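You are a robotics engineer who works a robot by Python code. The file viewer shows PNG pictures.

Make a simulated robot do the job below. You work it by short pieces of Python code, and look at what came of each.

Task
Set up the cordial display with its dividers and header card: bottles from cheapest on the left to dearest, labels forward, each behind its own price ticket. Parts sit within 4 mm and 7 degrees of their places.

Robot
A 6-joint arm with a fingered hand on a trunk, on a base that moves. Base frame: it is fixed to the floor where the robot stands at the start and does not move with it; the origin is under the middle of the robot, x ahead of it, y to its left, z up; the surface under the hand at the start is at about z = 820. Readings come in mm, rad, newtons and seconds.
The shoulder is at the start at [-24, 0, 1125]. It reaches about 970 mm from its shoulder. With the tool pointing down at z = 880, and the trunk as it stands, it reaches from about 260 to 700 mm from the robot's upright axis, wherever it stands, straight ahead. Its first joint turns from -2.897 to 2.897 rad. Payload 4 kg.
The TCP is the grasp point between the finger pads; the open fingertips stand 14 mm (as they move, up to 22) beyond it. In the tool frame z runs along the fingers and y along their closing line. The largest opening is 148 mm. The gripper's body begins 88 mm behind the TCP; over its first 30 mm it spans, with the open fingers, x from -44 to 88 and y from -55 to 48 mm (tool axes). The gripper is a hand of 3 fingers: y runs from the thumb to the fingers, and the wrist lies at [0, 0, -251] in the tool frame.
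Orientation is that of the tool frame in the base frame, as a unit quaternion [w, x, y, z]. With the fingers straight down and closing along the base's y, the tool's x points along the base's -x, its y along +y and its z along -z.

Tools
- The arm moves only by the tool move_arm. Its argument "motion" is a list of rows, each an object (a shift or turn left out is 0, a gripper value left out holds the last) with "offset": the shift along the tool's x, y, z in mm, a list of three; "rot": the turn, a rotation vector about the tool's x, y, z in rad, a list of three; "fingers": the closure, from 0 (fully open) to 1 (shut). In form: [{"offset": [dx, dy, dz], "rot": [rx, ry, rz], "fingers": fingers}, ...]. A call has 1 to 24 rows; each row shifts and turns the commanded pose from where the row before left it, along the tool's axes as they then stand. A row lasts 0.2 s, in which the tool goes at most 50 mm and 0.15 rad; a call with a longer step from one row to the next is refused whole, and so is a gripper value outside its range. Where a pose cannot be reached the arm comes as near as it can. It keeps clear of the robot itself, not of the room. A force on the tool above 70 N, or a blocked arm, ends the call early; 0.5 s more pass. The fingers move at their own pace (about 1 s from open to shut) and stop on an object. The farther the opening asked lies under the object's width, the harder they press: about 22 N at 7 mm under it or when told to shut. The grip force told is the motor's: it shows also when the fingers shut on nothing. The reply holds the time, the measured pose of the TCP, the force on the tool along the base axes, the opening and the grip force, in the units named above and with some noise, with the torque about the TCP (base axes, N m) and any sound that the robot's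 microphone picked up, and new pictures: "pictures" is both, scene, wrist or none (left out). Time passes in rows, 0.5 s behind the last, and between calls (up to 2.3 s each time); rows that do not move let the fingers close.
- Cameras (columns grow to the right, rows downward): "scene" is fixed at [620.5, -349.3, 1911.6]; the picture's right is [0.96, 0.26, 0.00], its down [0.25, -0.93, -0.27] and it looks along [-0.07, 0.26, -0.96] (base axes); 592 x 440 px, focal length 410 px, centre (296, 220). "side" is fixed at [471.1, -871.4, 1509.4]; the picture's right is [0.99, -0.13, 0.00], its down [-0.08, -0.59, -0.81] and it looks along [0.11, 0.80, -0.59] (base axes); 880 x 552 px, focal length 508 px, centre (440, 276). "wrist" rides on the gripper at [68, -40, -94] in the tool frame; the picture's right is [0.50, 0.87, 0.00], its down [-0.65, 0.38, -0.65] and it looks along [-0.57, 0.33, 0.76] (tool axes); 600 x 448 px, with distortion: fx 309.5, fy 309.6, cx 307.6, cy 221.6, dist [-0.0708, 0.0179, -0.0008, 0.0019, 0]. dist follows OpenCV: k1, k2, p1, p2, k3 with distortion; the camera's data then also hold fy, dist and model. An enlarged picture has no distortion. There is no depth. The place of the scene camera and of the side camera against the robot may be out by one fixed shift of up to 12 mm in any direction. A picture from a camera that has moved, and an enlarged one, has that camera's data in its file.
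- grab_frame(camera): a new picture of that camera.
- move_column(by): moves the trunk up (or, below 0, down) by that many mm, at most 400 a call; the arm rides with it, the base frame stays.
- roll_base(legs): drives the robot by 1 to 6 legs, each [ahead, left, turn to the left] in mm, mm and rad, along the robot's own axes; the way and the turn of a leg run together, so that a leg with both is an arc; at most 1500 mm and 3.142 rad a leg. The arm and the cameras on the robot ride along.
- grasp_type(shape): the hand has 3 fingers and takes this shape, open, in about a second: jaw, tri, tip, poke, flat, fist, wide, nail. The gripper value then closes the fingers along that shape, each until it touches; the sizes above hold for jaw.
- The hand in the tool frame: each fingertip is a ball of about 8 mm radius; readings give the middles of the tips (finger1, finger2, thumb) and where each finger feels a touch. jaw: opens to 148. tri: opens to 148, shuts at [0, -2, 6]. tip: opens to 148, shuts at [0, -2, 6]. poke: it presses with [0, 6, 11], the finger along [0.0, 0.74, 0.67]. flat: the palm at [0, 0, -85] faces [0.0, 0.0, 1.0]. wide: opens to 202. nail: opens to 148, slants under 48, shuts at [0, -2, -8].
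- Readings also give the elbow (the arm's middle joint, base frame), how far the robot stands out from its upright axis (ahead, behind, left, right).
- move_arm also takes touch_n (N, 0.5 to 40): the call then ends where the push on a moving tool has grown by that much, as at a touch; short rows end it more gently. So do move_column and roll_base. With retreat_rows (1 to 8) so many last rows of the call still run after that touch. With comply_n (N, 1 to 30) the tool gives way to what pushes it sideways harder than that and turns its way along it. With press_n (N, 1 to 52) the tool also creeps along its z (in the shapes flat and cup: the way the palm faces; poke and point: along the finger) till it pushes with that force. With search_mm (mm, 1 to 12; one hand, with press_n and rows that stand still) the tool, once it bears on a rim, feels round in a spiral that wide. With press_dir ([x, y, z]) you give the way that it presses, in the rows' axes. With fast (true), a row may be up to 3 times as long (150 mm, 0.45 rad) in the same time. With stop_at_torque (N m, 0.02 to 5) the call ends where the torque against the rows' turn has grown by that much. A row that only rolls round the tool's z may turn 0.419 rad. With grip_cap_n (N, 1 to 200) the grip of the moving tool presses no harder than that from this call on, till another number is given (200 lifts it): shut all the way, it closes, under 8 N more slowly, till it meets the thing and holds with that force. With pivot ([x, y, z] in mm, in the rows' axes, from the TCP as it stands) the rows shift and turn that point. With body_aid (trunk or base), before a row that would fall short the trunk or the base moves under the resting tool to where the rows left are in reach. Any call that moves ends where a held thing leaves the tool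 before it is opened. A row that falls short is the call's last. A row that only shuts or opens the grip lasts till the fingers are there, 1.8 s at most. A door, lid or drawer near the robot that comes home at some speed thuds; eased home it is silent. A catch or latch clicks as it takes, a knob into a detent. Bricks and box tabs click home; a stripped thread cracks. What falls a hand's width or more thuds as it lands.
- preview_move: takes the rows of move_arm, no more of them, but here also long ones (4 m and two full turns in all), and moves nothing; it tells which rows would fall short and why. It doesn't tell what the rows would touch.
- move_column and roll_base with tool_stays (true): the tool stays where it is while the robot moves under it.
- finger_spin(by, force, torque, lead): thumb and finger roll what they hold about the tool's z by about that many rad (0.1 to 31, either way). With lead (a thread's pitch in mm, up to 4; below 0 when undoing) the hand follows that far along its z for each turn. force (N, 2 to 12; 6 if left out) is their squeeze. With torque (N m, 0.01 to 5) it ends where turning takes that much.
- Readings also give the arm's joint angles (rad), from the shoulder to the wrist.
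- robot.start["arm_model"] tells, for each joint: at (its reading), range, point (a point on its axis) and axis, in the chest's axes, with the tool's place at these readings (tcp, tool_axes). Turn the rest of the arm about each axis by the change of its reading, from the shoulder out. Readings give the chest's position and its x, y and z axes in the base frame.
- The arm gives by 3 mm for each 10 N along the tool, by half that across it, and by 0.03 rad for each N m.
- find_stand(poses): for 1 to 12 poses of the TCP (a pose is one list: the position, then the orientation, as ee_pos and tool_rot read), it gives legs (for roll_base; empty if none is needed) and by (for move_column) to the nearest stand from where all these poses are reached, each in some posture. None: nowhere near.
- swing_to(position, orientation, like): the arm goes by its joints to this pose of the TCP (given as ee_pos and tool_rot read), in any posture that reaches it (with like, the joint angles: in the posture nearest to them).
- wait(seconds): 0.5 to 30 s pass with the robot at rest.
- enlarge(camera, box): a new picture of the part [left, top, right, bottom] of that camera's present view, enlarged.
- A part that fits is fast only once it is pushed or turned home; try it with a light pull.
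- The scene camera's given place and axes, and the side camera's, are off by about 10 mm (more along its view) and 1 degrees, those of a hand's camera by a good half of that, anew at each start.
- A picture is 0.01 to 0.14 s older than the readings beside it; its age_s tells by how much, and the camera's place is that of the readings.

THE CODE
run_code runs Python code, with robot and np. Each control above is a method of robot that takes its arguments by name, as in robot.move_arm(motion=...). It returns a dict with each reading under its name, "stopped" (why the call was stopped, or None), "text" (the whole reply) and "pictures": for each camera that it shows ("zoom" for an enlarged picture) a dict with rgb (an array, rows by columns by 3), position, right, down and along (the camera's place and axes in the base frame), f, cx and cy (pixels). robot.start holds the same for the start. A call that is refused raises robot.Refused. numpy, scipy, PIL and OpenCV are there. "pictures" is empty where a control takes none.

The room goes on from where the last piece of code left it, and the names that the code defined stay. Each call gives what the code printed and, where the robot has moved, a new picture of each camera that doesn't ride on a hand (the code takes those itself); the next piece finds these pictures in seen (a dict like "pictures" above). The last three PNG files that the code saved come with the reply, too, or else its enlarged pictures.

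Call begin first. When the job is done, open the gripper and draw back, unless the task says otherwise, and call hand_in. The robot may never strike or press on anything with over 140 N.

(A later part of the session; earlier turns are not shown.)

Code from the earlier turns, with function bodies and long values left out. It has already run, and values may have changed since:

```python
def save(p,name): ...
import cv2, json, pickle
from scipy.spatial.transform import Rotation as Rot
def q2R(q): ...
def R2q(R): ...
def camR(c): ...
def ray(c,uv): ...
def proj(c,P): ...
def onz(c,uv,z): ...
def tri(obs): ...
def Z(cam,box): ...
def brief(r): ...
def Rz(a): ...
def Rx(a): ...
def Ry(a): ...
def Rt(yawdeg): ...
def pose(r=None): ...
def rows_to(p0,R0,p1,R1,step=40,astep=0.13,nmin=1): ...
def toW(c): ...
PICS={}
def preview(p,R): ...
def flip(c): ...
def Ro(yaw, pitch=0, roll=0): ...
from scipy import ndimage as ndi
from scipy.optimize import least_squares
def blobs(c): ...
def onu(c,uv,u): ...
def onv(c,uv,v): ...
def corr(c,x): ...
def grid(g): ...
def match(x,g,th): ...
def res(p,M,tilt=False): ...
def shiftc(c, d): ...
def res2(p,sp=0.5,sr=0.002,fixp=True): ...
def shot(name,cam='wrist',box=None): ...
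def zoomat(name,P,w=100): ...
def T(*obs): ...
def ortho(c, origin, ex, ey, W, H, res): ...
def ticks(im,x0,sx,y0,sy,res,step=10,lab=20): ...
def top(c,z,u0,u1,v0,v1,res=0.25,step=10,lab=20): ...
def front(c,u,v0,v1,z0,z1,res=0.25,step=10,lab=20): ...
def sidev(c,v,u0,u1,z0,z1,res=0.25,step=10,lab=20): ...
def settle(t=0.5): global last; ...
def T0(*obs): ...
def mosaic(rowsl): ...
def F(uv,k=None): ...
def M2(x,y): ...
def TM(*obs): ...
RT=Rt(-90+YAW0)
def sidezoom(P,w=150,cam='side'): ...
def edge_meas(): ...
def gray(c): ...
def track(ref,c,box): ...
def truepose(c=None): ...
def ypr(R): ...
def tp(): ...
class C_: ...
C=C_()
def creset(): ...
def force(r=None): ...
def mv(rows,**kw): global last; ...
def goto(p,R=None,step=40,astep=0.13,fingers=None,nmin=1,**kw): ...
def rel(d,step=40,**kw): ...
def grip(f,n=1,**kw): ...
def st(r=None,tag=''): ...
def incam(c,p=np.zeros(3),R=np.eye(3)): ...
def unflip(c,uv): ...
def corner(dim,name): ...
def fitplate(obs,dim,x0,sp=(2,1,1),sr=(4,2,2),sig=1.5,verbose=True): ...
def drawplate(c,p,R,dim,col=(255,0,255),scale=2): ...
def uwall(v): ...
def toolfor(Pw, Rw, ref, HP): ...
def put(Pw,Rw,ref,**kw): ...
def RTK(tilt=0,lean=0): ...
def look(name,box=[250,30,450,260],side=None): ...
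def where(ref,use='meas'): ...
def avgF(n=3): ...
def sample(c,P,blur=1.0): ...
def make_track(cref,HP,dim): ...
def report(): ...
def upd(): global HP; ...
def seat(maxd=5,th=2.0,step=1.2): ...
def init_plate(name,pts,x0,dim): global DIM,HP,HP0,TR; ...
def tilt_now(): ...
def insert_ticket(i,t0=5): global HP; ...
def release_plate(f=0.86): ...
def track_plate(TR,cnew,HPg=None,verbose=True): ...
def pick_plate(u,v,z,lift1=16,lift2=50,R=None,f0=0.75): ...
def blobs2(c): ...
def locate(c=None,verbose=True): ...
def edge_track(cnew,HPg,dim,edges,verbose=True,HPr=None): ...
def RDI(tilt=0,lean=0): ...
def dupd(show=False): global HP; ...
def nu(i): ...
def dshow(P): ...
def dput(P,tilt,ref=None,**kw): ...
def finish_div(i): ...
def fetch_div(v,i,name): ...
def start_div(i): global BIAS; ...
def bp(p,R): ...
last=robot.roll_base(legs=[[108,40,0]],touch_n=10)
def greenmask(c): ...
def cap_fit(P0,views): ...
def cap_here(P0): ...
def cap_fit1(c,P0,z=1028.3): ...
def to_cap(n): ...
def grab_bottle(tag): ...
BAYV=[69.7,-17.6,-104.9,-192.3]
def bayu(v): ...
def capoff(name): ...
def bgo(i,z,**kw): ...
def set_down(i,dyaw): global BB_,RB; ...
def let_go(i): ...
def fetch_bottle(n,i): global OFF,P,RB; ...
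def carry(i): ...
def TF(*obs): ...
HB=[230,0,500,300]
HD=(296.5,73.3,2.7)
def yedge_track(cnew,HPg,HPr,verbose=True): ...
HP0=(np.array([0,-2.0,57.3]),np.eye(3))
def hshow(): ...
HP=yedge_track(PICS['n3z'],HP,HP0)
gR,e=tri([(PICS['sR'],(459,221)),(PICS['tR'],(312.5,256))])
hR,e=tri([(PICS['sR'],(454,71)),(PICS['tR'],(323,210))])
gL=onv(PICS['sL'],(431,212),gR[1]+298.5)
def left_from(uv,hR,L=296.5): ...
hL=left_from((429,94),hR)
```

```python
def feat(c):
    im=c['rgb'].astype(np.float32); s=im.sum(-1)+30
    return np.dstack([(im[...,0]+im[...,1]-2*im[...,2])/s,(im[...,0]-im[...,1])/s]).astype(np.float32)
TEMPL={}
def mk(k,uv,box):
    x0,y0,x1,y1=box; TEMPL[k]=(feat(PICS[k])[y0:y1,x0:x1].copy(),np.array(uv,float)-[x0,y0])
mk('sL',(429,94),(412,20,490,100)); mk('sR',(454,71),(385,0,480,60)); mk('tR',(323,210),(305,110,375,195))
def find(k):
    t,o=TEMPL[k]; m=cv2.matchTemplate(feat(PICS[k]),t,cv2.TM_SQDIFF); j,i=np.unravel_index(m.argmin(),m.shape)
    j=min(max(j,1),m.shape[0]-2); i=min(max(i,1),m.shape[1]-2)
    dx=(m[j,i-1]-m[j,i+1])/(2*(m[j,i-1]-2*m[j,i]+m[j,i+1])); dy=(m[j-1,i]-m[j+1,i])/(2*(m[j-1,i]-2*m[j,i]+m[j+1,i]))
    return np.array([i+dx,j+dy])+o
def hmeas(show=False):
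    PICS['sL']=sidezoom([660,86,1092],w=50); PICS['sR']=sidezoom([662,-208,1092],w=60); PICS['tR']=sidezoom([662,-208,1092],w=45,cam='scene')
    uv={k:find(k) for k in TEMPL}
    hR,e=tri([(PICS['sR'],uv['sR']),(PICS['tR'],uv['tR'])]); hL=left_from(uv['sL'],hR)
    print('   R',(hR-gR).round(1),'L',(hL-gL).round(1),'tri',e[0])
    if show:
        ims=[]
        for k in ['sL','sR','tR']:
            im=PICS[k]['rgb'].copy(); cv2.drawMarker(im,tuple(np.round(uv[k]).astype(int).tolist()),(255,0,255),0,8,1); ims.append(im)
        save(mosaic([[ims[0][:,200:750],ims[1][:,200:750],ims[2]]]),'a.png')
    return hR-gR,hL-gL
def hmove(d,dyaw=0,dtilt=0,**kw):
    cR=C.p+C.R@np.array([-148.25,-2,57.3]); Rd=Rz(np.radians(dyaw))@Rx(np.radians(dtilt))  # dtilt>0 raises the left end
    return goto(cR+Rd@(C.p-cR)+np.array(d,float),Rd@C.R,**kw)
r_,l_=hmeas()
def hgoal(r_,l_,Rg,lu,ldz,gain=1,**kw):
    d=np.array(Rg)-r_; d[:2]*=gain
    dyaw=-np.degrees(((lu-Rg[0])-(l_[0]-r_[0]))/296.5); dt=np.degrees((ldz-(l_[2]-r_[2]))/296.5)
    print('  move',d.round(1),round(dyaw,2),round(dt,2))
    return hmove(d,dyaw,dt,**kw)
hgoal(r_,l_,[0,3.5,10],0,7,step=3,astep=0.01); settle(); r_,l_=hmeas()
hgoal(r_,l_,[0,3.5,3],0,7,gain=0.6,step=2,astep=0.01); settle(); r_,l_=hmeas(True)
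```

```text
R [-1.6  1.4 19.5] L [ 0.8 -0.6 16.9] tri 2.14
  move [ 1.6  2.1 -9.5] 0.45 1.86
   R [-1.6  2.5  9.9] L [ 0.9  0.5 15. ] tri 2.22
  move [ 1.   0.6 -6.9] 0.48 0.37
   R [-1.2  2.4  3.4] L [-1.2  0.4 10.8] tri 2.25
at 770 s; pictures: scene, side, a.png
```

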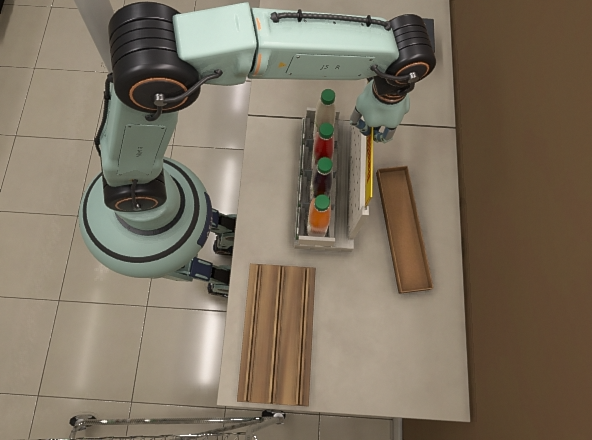

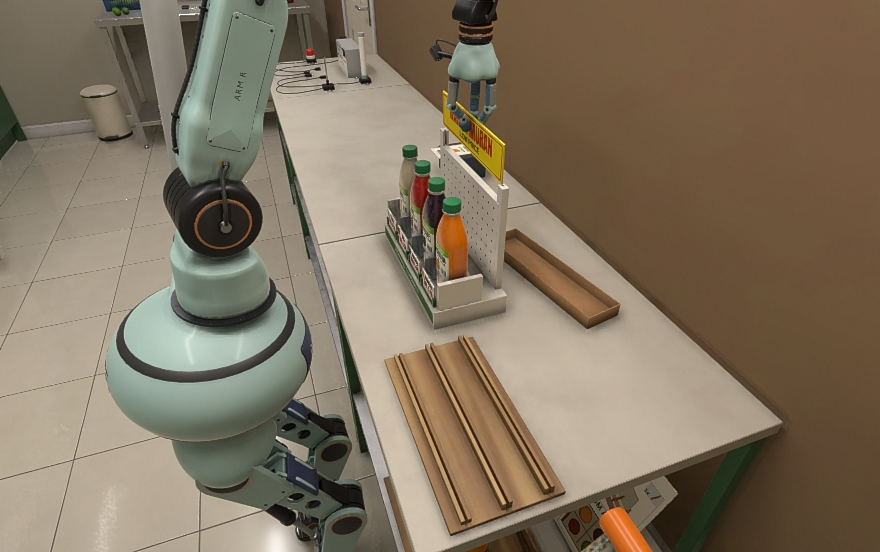

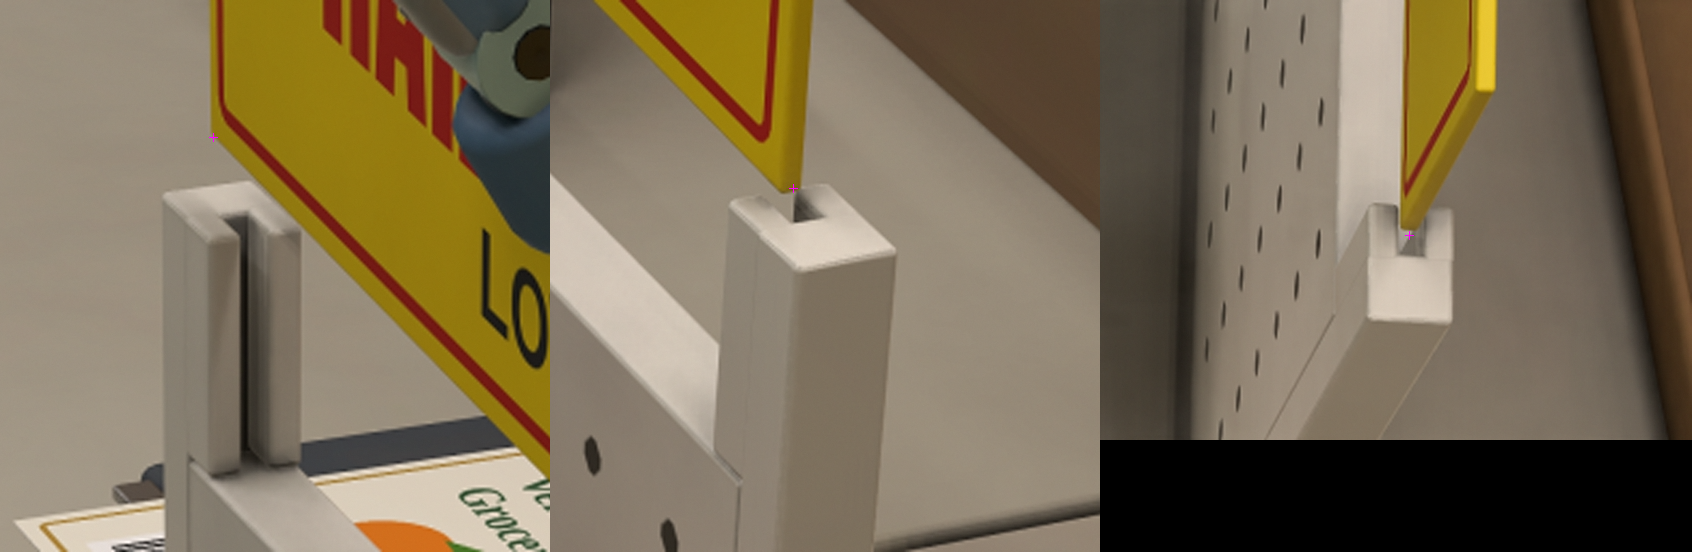

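```python
mk('tR',(308,229),(298,178,338,226))
r_,l_=hmeas()
for k in range(3):
    if abs(r_[0])<0.35 and 2<r_[1]<5.5: break
    hgoal(r_,l_,[0,3.5,2.5],0,7,gain=0.9,step=2,astep=0.01); settle(); r_,l_=hmeas()
r_,l_=hmeas(True)
```

```text
R [-1.   3.4  3. ] L [-0.8  1.4 10.4] tri 1.94
  move [ 0.9  0.1 -0.5] 0.04 -0.08
   R [-0.   3.3  2.9] L [ 0.2  1.3 10.4] tri 1.95
   R [-0.   3.3  2.9] L [ 0.2  1.3 10.4] tri 1.95
at 771 s; pictures: scene, side, a.png
```

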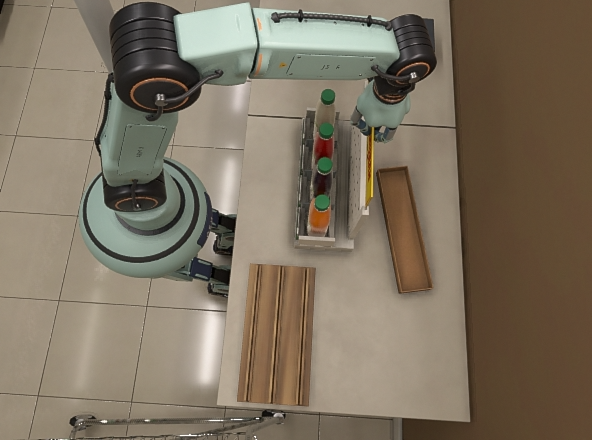

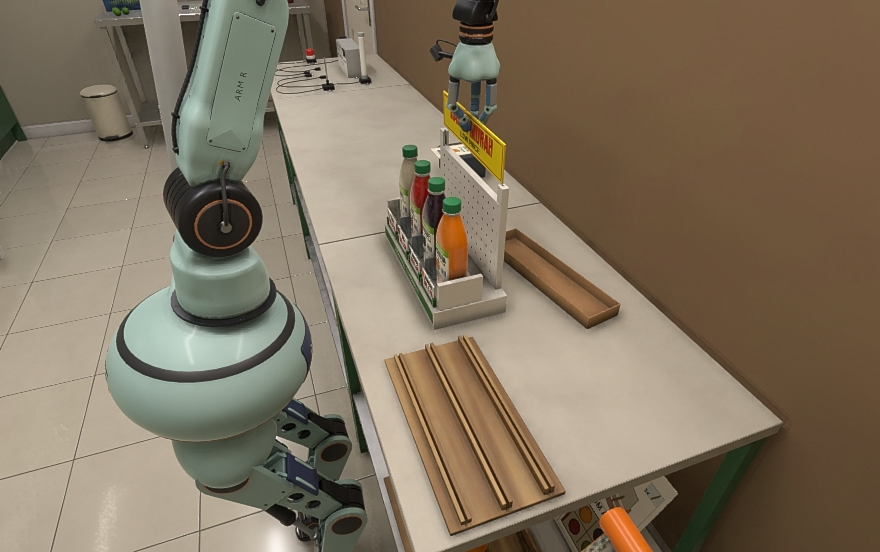

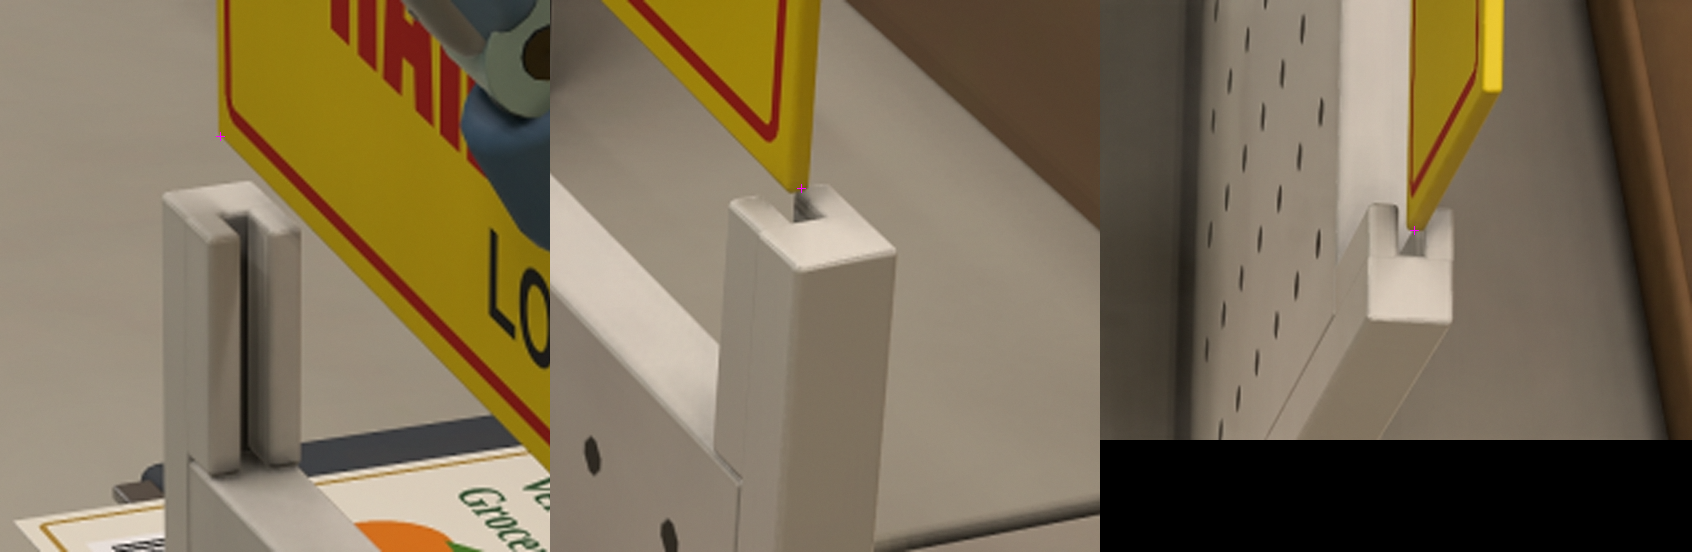

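```python
mk('sR',(251+200,189),(385,40,480,150)); mk('tR',(315,231),(300,100,390,200))
hmove([0,0,-6],step=1.2,touch_n=3); print(avgF()); r_,l_=hmeas(True)
```

```text
[ 0.1 -0.2 -0.4]
   R [ 0.1  3.  -3. ] L [0.3 1.  4.5] tri 1.98
at 773 s; pictures: scene, side, a.png
```

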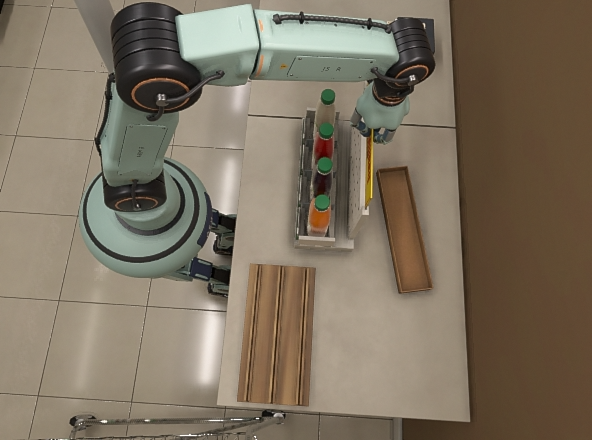

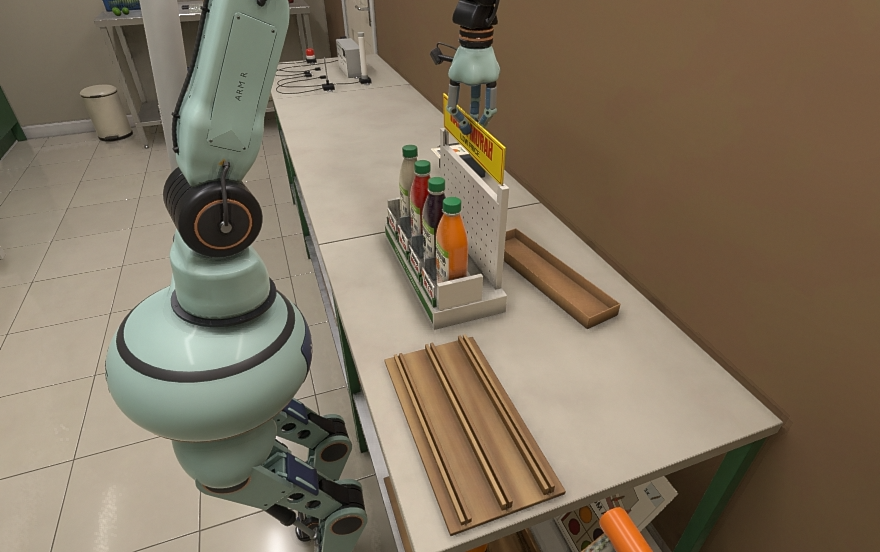

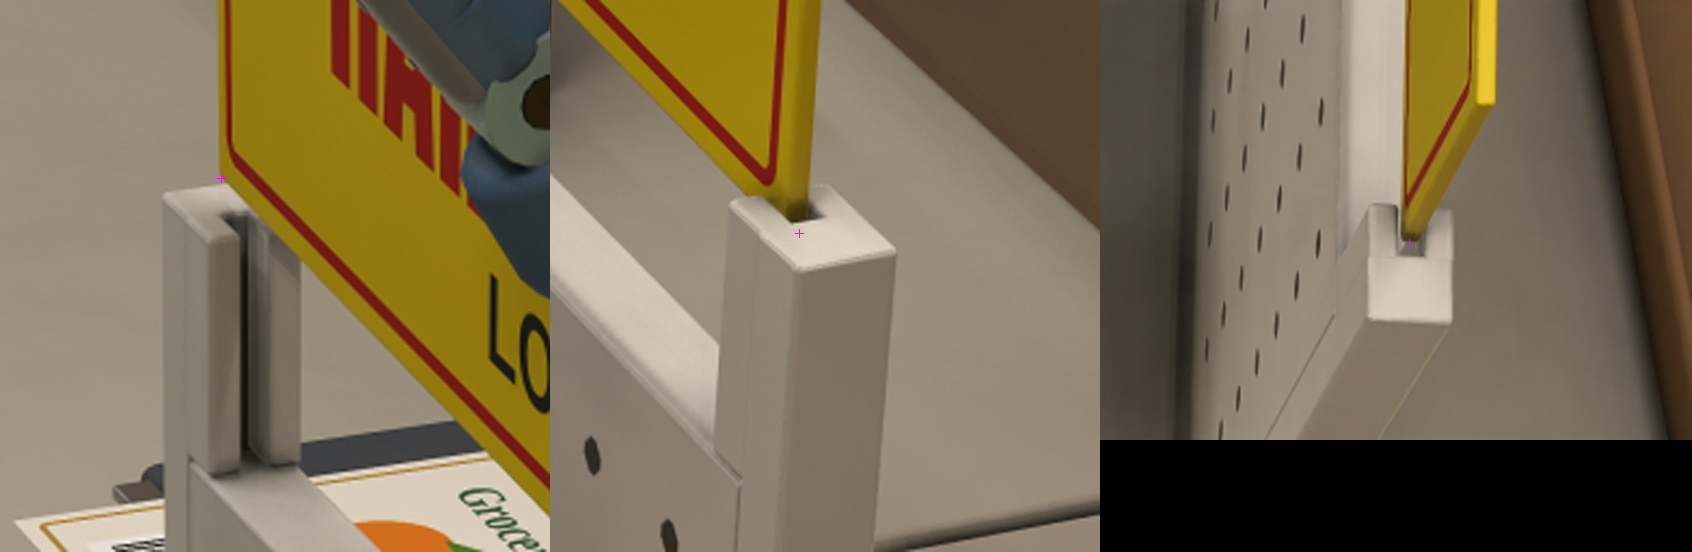

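```python
hmove([-0.1,-2.4,-2.5],step=1.2,touch_n=3); print(avgF()); r_,l_=hmeas(True)
```

```text
[ 0.2  0.1 -0.2]
   R [-1.4 -0.8  1. ] L [-0.7 -2.8  2.1] tri 1.98
at 775 s; pictures: scene, side, a.png
```

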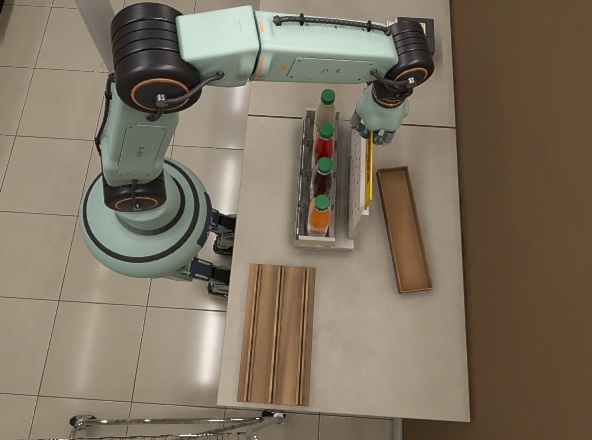

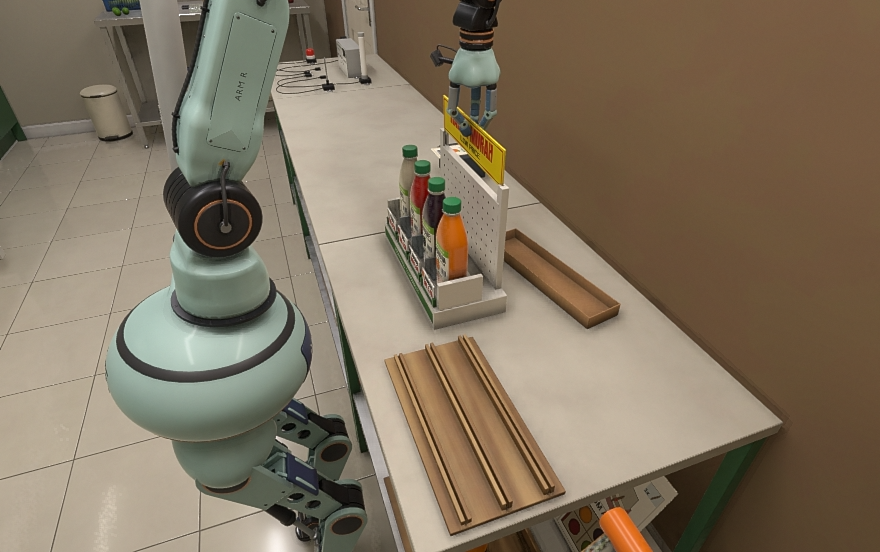

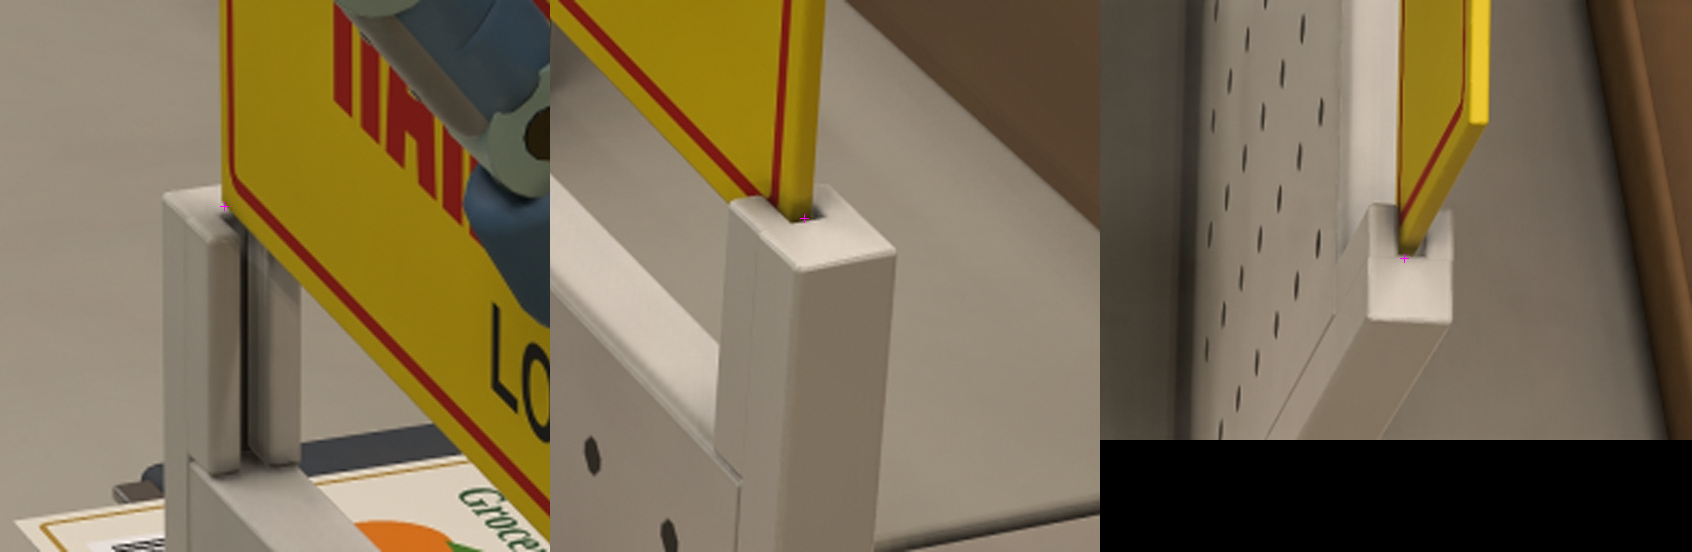

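```python
print((left_from(find('sL'),gR+[0,0.6,-5.5])-gL).round(1))
hmove([0,0,-6],step=1.2,touch_n=3); print(avgF())
def hpics():
    a=sidezoom([660,86,1092],w=50); b=sidezoom([662,-208,1092],w=60); e=sidezoom([662,-208,1092],w=45,cam='scene')
    save(mosaic([[a['rgb'][:,200:750],b['rgb'][:,200:750],e['rgb']]]),'a.png')
hpics(); HP=yedge_track(shot('n4z',box=HB),HP,HP0)
```

```text
[-0.2 -1.4  1.5]
[ 0.1 -0.2 -0.3]
  in-hand change [-0.    0.87 -0.03] [-1.74  1.01  0.12] n 146 err 0.45
at 777 s; pictures: scene, side, a.png
```

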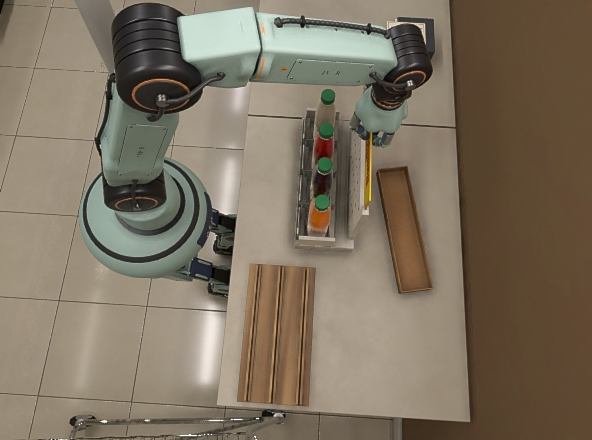

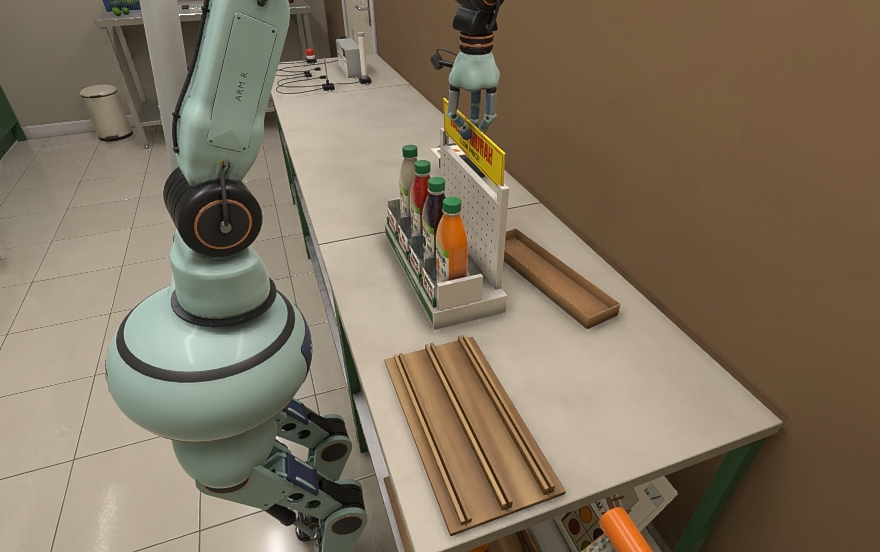

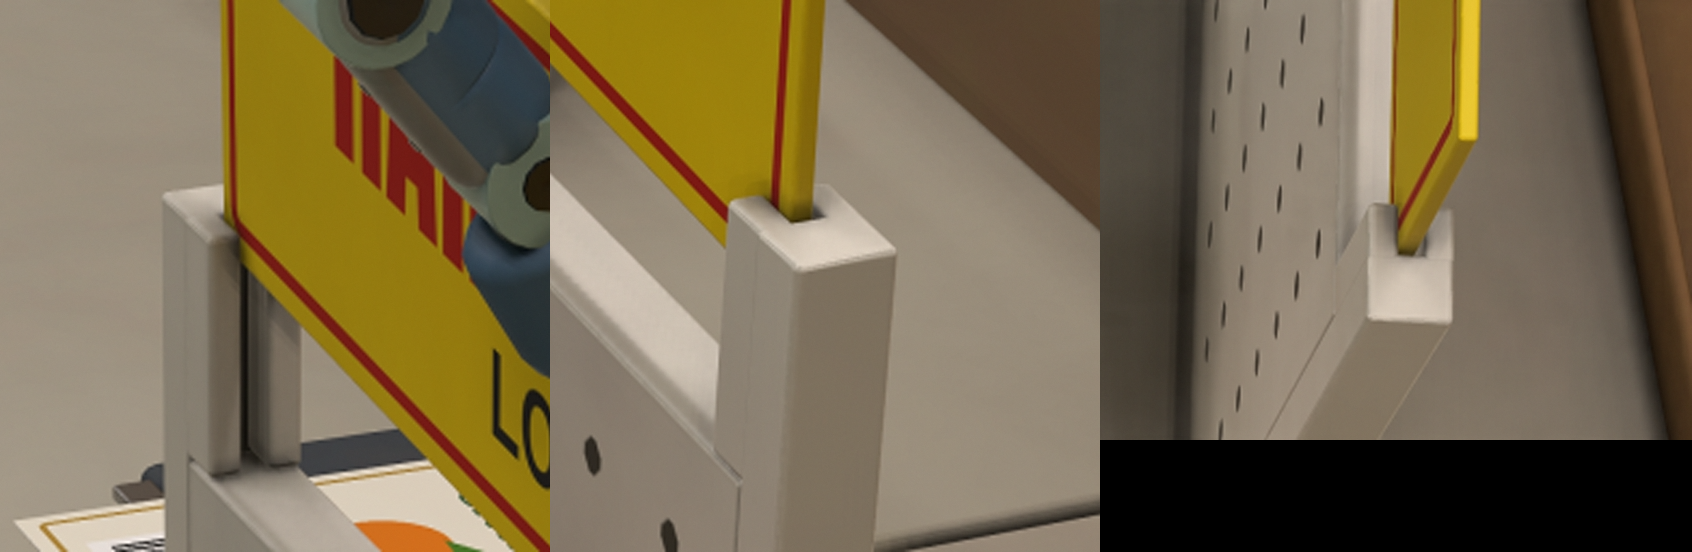

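```python
hmove([0,0.3,-3],dtilt=-1.4,step=1.5,astep=0.006,touch_n=4); print(avgF())
hmove([0,0,-14],step=1.5,touch_n=4); print(avgF()); st()
print(seat(9,th=2.0,step=1.3)); st(); hpics()
```

```text
[ 0.2 -0.9  0.1]
[ 0.2 -0.7 -0.1]
 p [ 662.6  -61.2 1117.7] cmd [ 663.   -61.  1118.4] ypr [-88.6   0.1   0.7] F [ 0.2 -0.7 -0.1] M [ 0.04 -0.02 -0.03] gap 1.7 g 22.1 
   seat [ 663.4  -58.4 1060.6] [ 0.3 -0.1 -0.3]
   seat [ 663.5  -58.4 1057.9] [ 0.4  0.  -0.3]
   seat [ 662.8  -60.1 1057.4] [ 1.9 -2.   0.8]
   seat [ 663.5  -59.2 1056. ] [ 0.9 -0.5 -0.1]
   seat [ 663.2  -58.6 1055.8] [ 0.6 -2.   2.5]
True
 p [ 662.8  -60.3 1113. ] cmd [ 663.   -61.  1111.9] ypr [-88.6   0.1   0.7] F [ 0.6 -2.   2.5] M [-0.01  0.01 -0.03] gap 1.8 g 22.4
at 789 s; pictures: scene, side, a.png
```

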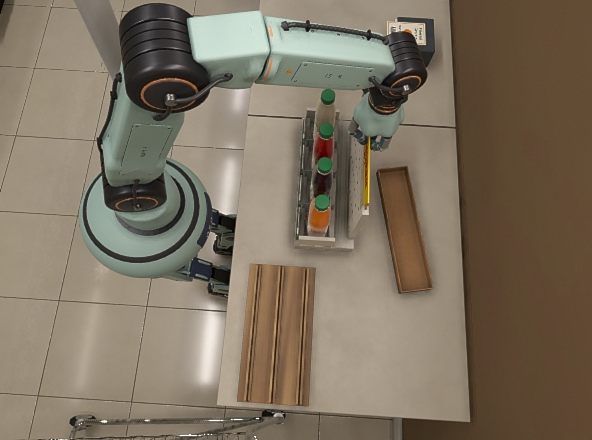

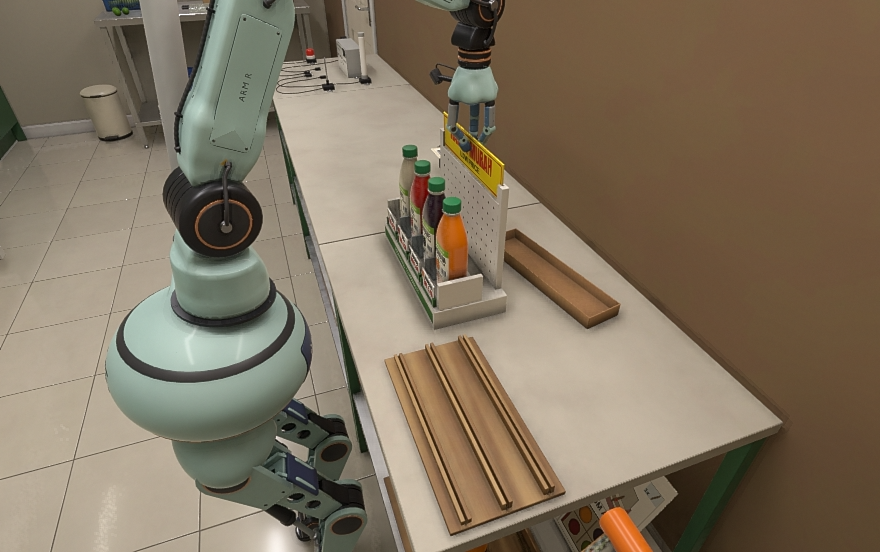

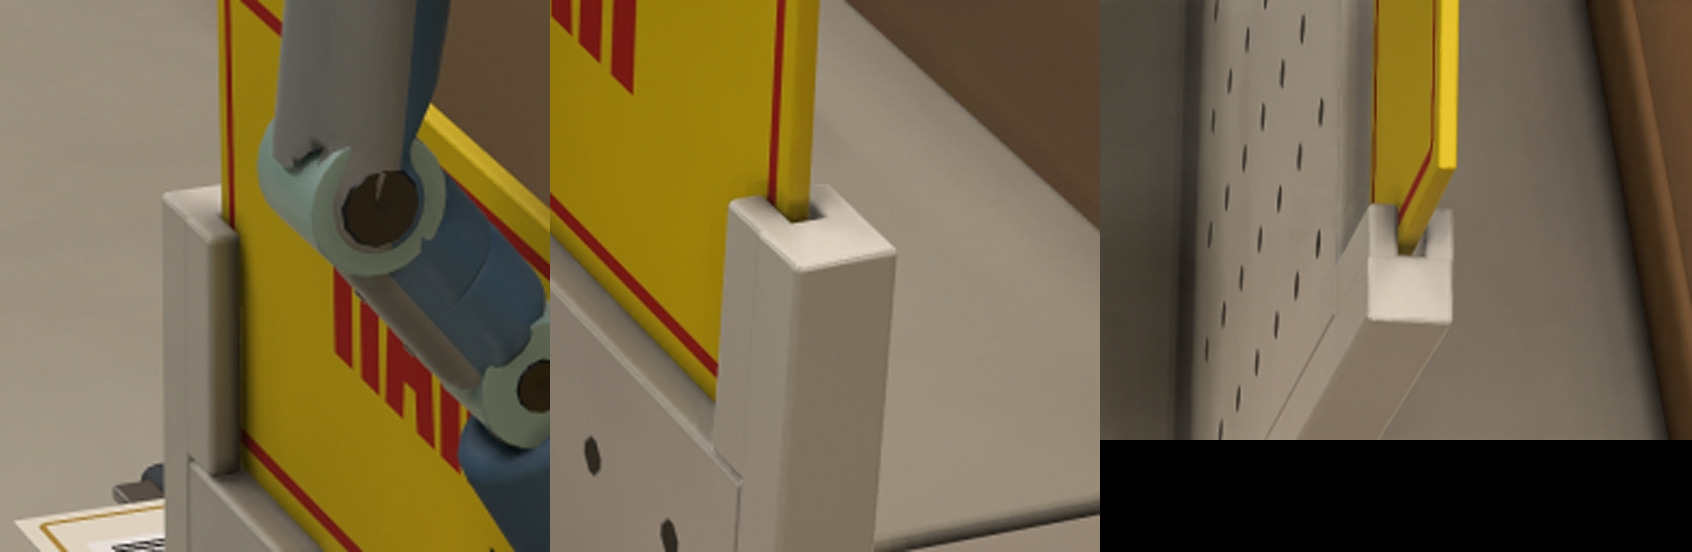

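```python
grip(0.82,3); st(); rel([0,0,45],step=5,touch_n=4); st(); rel([0,0,40],step=20,fingers=0.6)
goto([560,-61,1200],Rt(-60)); goto([470,-61,1170],Ro(-30,-15),fingers=0.0); settle(1)
c=shot('z1'); cz=shot('z1z',box=[130,0,500,360]); pt,R=locate(c); cc=incam(c,pt,R)
goto([455,-61,1110],Ro(-30,-20)); settle(1)
c2=shot('z2'); c2z=shot('z2z',box=[130,0,500,360]); pt2,R2=locate(c2); cc2=incam(c2,pt2,R2)
for i in range(4):
    want=np.array([bayu(BAYV[i]),BAYV[i]])
    for q in [cc,cc2]:
        try:
            e,r=cap_fit1(q,want,z=1070); print(i,(e-want).round(1),r,end=' | ')
        except Exception as ex: print('n/a',end=' | ')
    print()
s=sidezoom([590,-60,1000],w=260); t=sidezoom([590,-60,960],w=200,cam='scene')
save(mosaic([[flip(c),flip(c2),flip(c2z)],[s['rgb'],t['rgb']]]),'a.png')
```

```text
p [ 662.9  -58.  1110.3] cmd [ 663.   -61.  1111.9] ypr [-88.6   0.1   0.7] F [ 0.1 -0.7  1.1] M [ 0.05  0.02 -0.01] gap 27.2 g 0.1 
 p [ 663.8  -60.3 1157. ] cmd [ 663.1  -60.9 1156.9] ypr [-88.6   0.1   0.7] F [-0.2 -0.5  0.6] M [-0.02  0.01  0.  ] gap 27.2 g 0.0 
  locate n 40 true-meas [-1.07  0.08 -0.45] true-cmd [-0.12  0.14 -1.58] rot [ 0.23  0.12 -0.32] rms 0.08
  locate n 29 true-meas [-0.27 -0.11 -0.8 ] true-cmd [-0.08  0.69 -1.56] rot [-0.04  0.04 -0.02] rms 0.08
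0 [-1.5 -1.2] 0.28 | 0 [-3.9 -2.5] 0.47 | 
1 [-2.  -0.7] 0.14 | 1 [-4.5 -1.2] 0.38 | 
2 [-1.6  1.8] 0.23 | 2 [-4.4  2.2] 0.4 | 
3 [-3.9  3.1] 0.43 | 3 [ -88.4 -135. ] 238.28 |
at 799 s; pictures: scene, side, a.png
```

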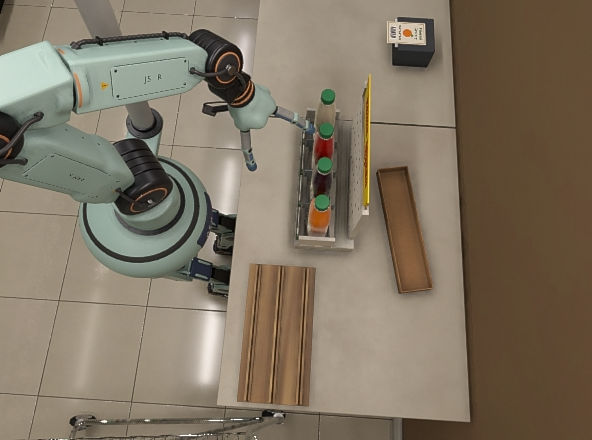

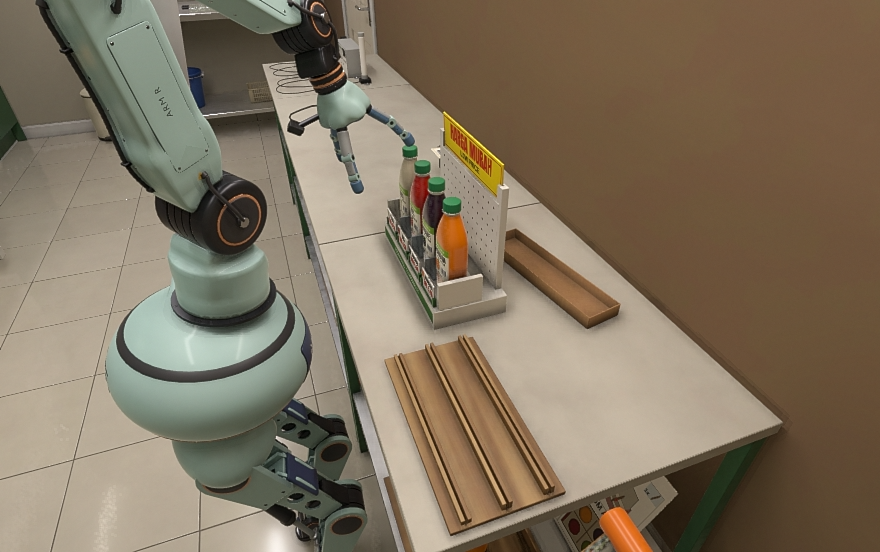

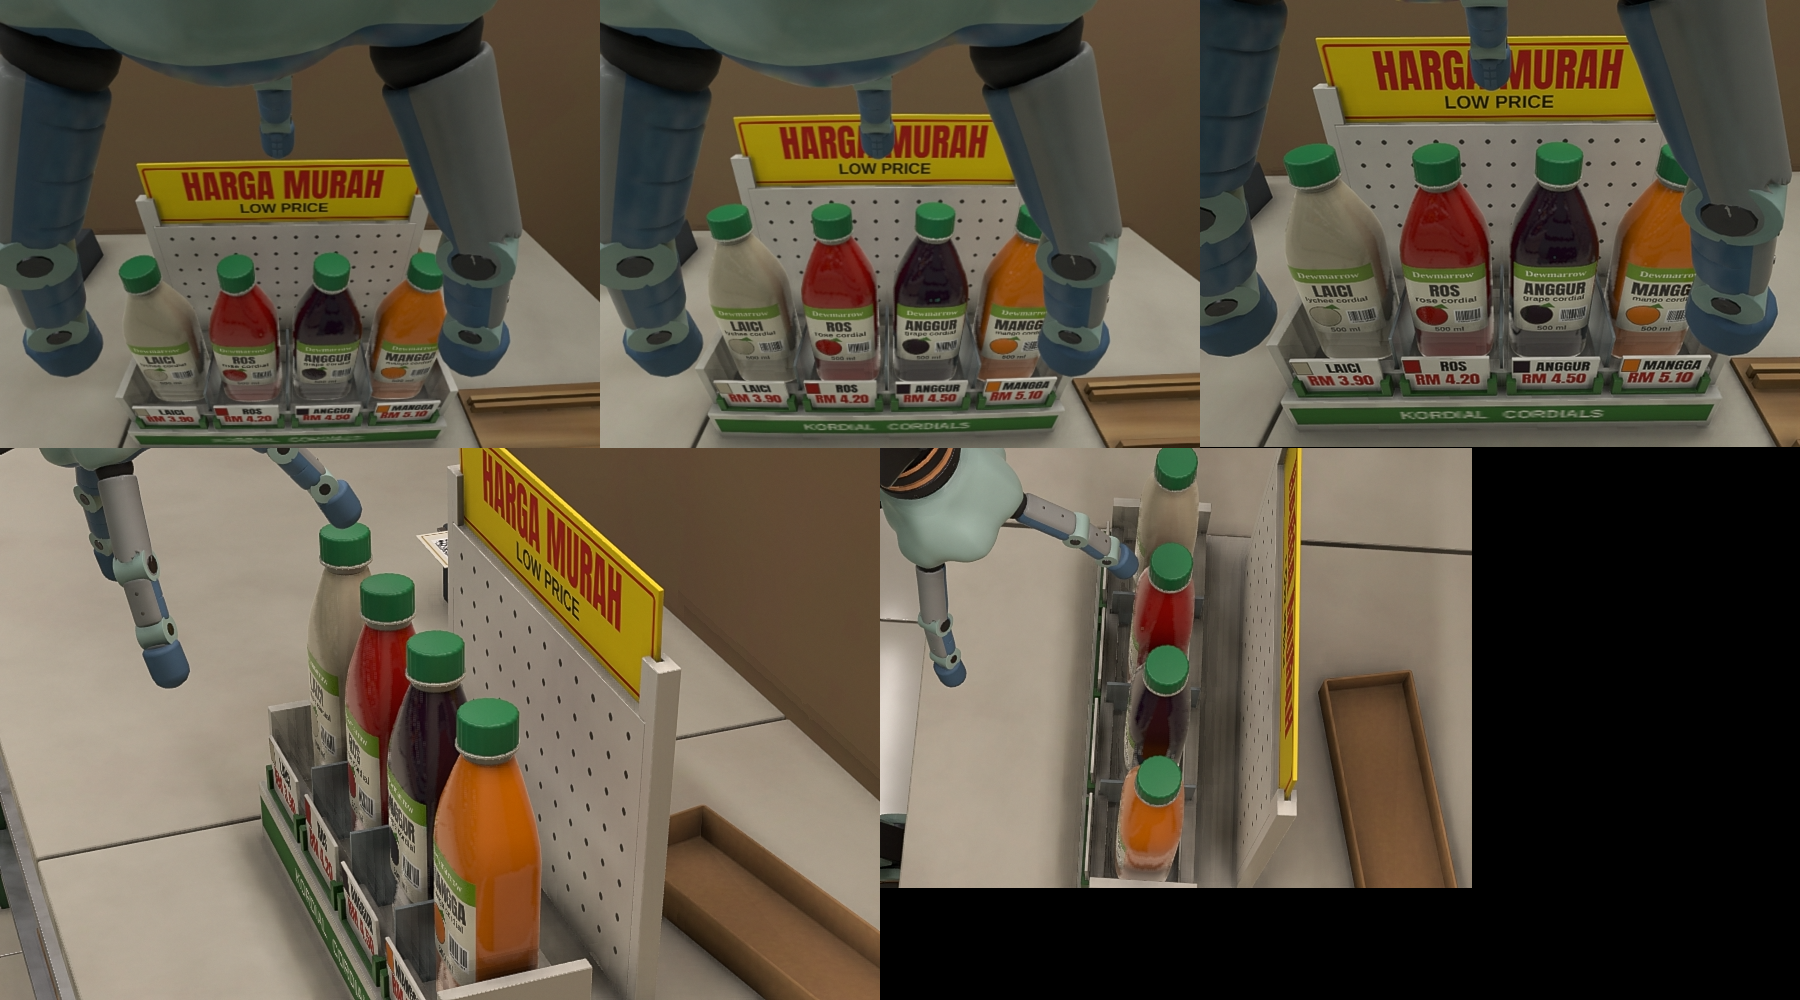

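```python
VV=[]
for n,(k) in enumerate([cc,cc2]): PICS[f'y{n}']=k; VV.append(f'y{n}')
goto([480,-61,1180],Ro(-30,-10))
for n,(p,R) in enumerate([([580,20,1185],Ro(-30,5)),([580,-140,1185],Ro(-30,5)),([540,-170,1160],Ro(5,0)),([530,-150,1140],Ro(-30,-10)),([530,20,1140],Ro(-30,-10)),([550,40,1160],Ro(-70,0))]):
    goto(p,R); settle(1); c=shot('_c'); pt,Rr=locate(c); PICS[f'y{n+2}']=incam(c,pt,Rr); VV.append(f'y{n+2}')
for i in range(4):
    want=np.array([bayu(BAYV[i]),BAYV[i]]); x=cap_fit(np.r_[want,1067],VV); print('   off',(x[:2]-want).round(1))
save(mosaic([[flip(PICS[k]) for k in VV[2:5]],[flip(PICS[k]) for k in VV[5:8]]]),'a.png')
```

```text
locate n 33 true-meas [-0.28 -0.76  0.36] true-cmd [ 0.24 -0.71  1.38] rot [-0.09  0.13 -0.03] rms 0.09
  locate n 45 true-meas [-0.88  0.55 -1.2 ] true-cmd [-0.2  -0.8  -0.96] rot [-0.02  0.22  0.02] rms 0.09
  locate n 58 true-meas [-0.05  1.19  0.11] true-cmd [ 0.09  0.44 -0.7 ] rot [-0.24  0.09 -0.01] rms 0.09
  locate n 41 true-meas [-0.06 -0.44 -1.05] true-cmd [-0.01  0.61 -0.32] rot [0.03 0.11 0.03] rms 0.09
  locate n 43 true-meas [-0.53 -0.43 -0.23] true-cmd [ 0.52 -1.42  0.75] rot [0.01 0.13 0.04] rms 0.65
  locate n 59 true-meas [-1.25  0.58 -0.62] true-cmd [-1.07  1.08 -0.31] rot [ 0.11  0.05 -0.08] rms 0.09
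['y0', 'y1', 'y2', 'y3', 'y4', 'y6', 'y7'] [ 574.2   71.2 1066.1   15.7   17.1] 0.33
   off [2.7 1.5]
['y0', 'y1', 'y2', 'y3', 'y4', 'y5', 'y6', 'y7'] [ 574.3  -17.4 1066.2   15.7   17.5] 0.25
   off [2.2 0.2]
['y0', 'y1', 'y3', 'y4', 'y5', 'y7'] [ 574.9 -103.6 1066.3   15.7   17.6] 0.23
   off [2.3 1.3]
['y0', 'y2', 'y3', 'y4', 'y5', 'y6'] [ 573.1 -191.6 1066.5   15.8   17.4] 0.22
   off [0.  0.7]
at 814 s; pictures: scene, side, a.png
```

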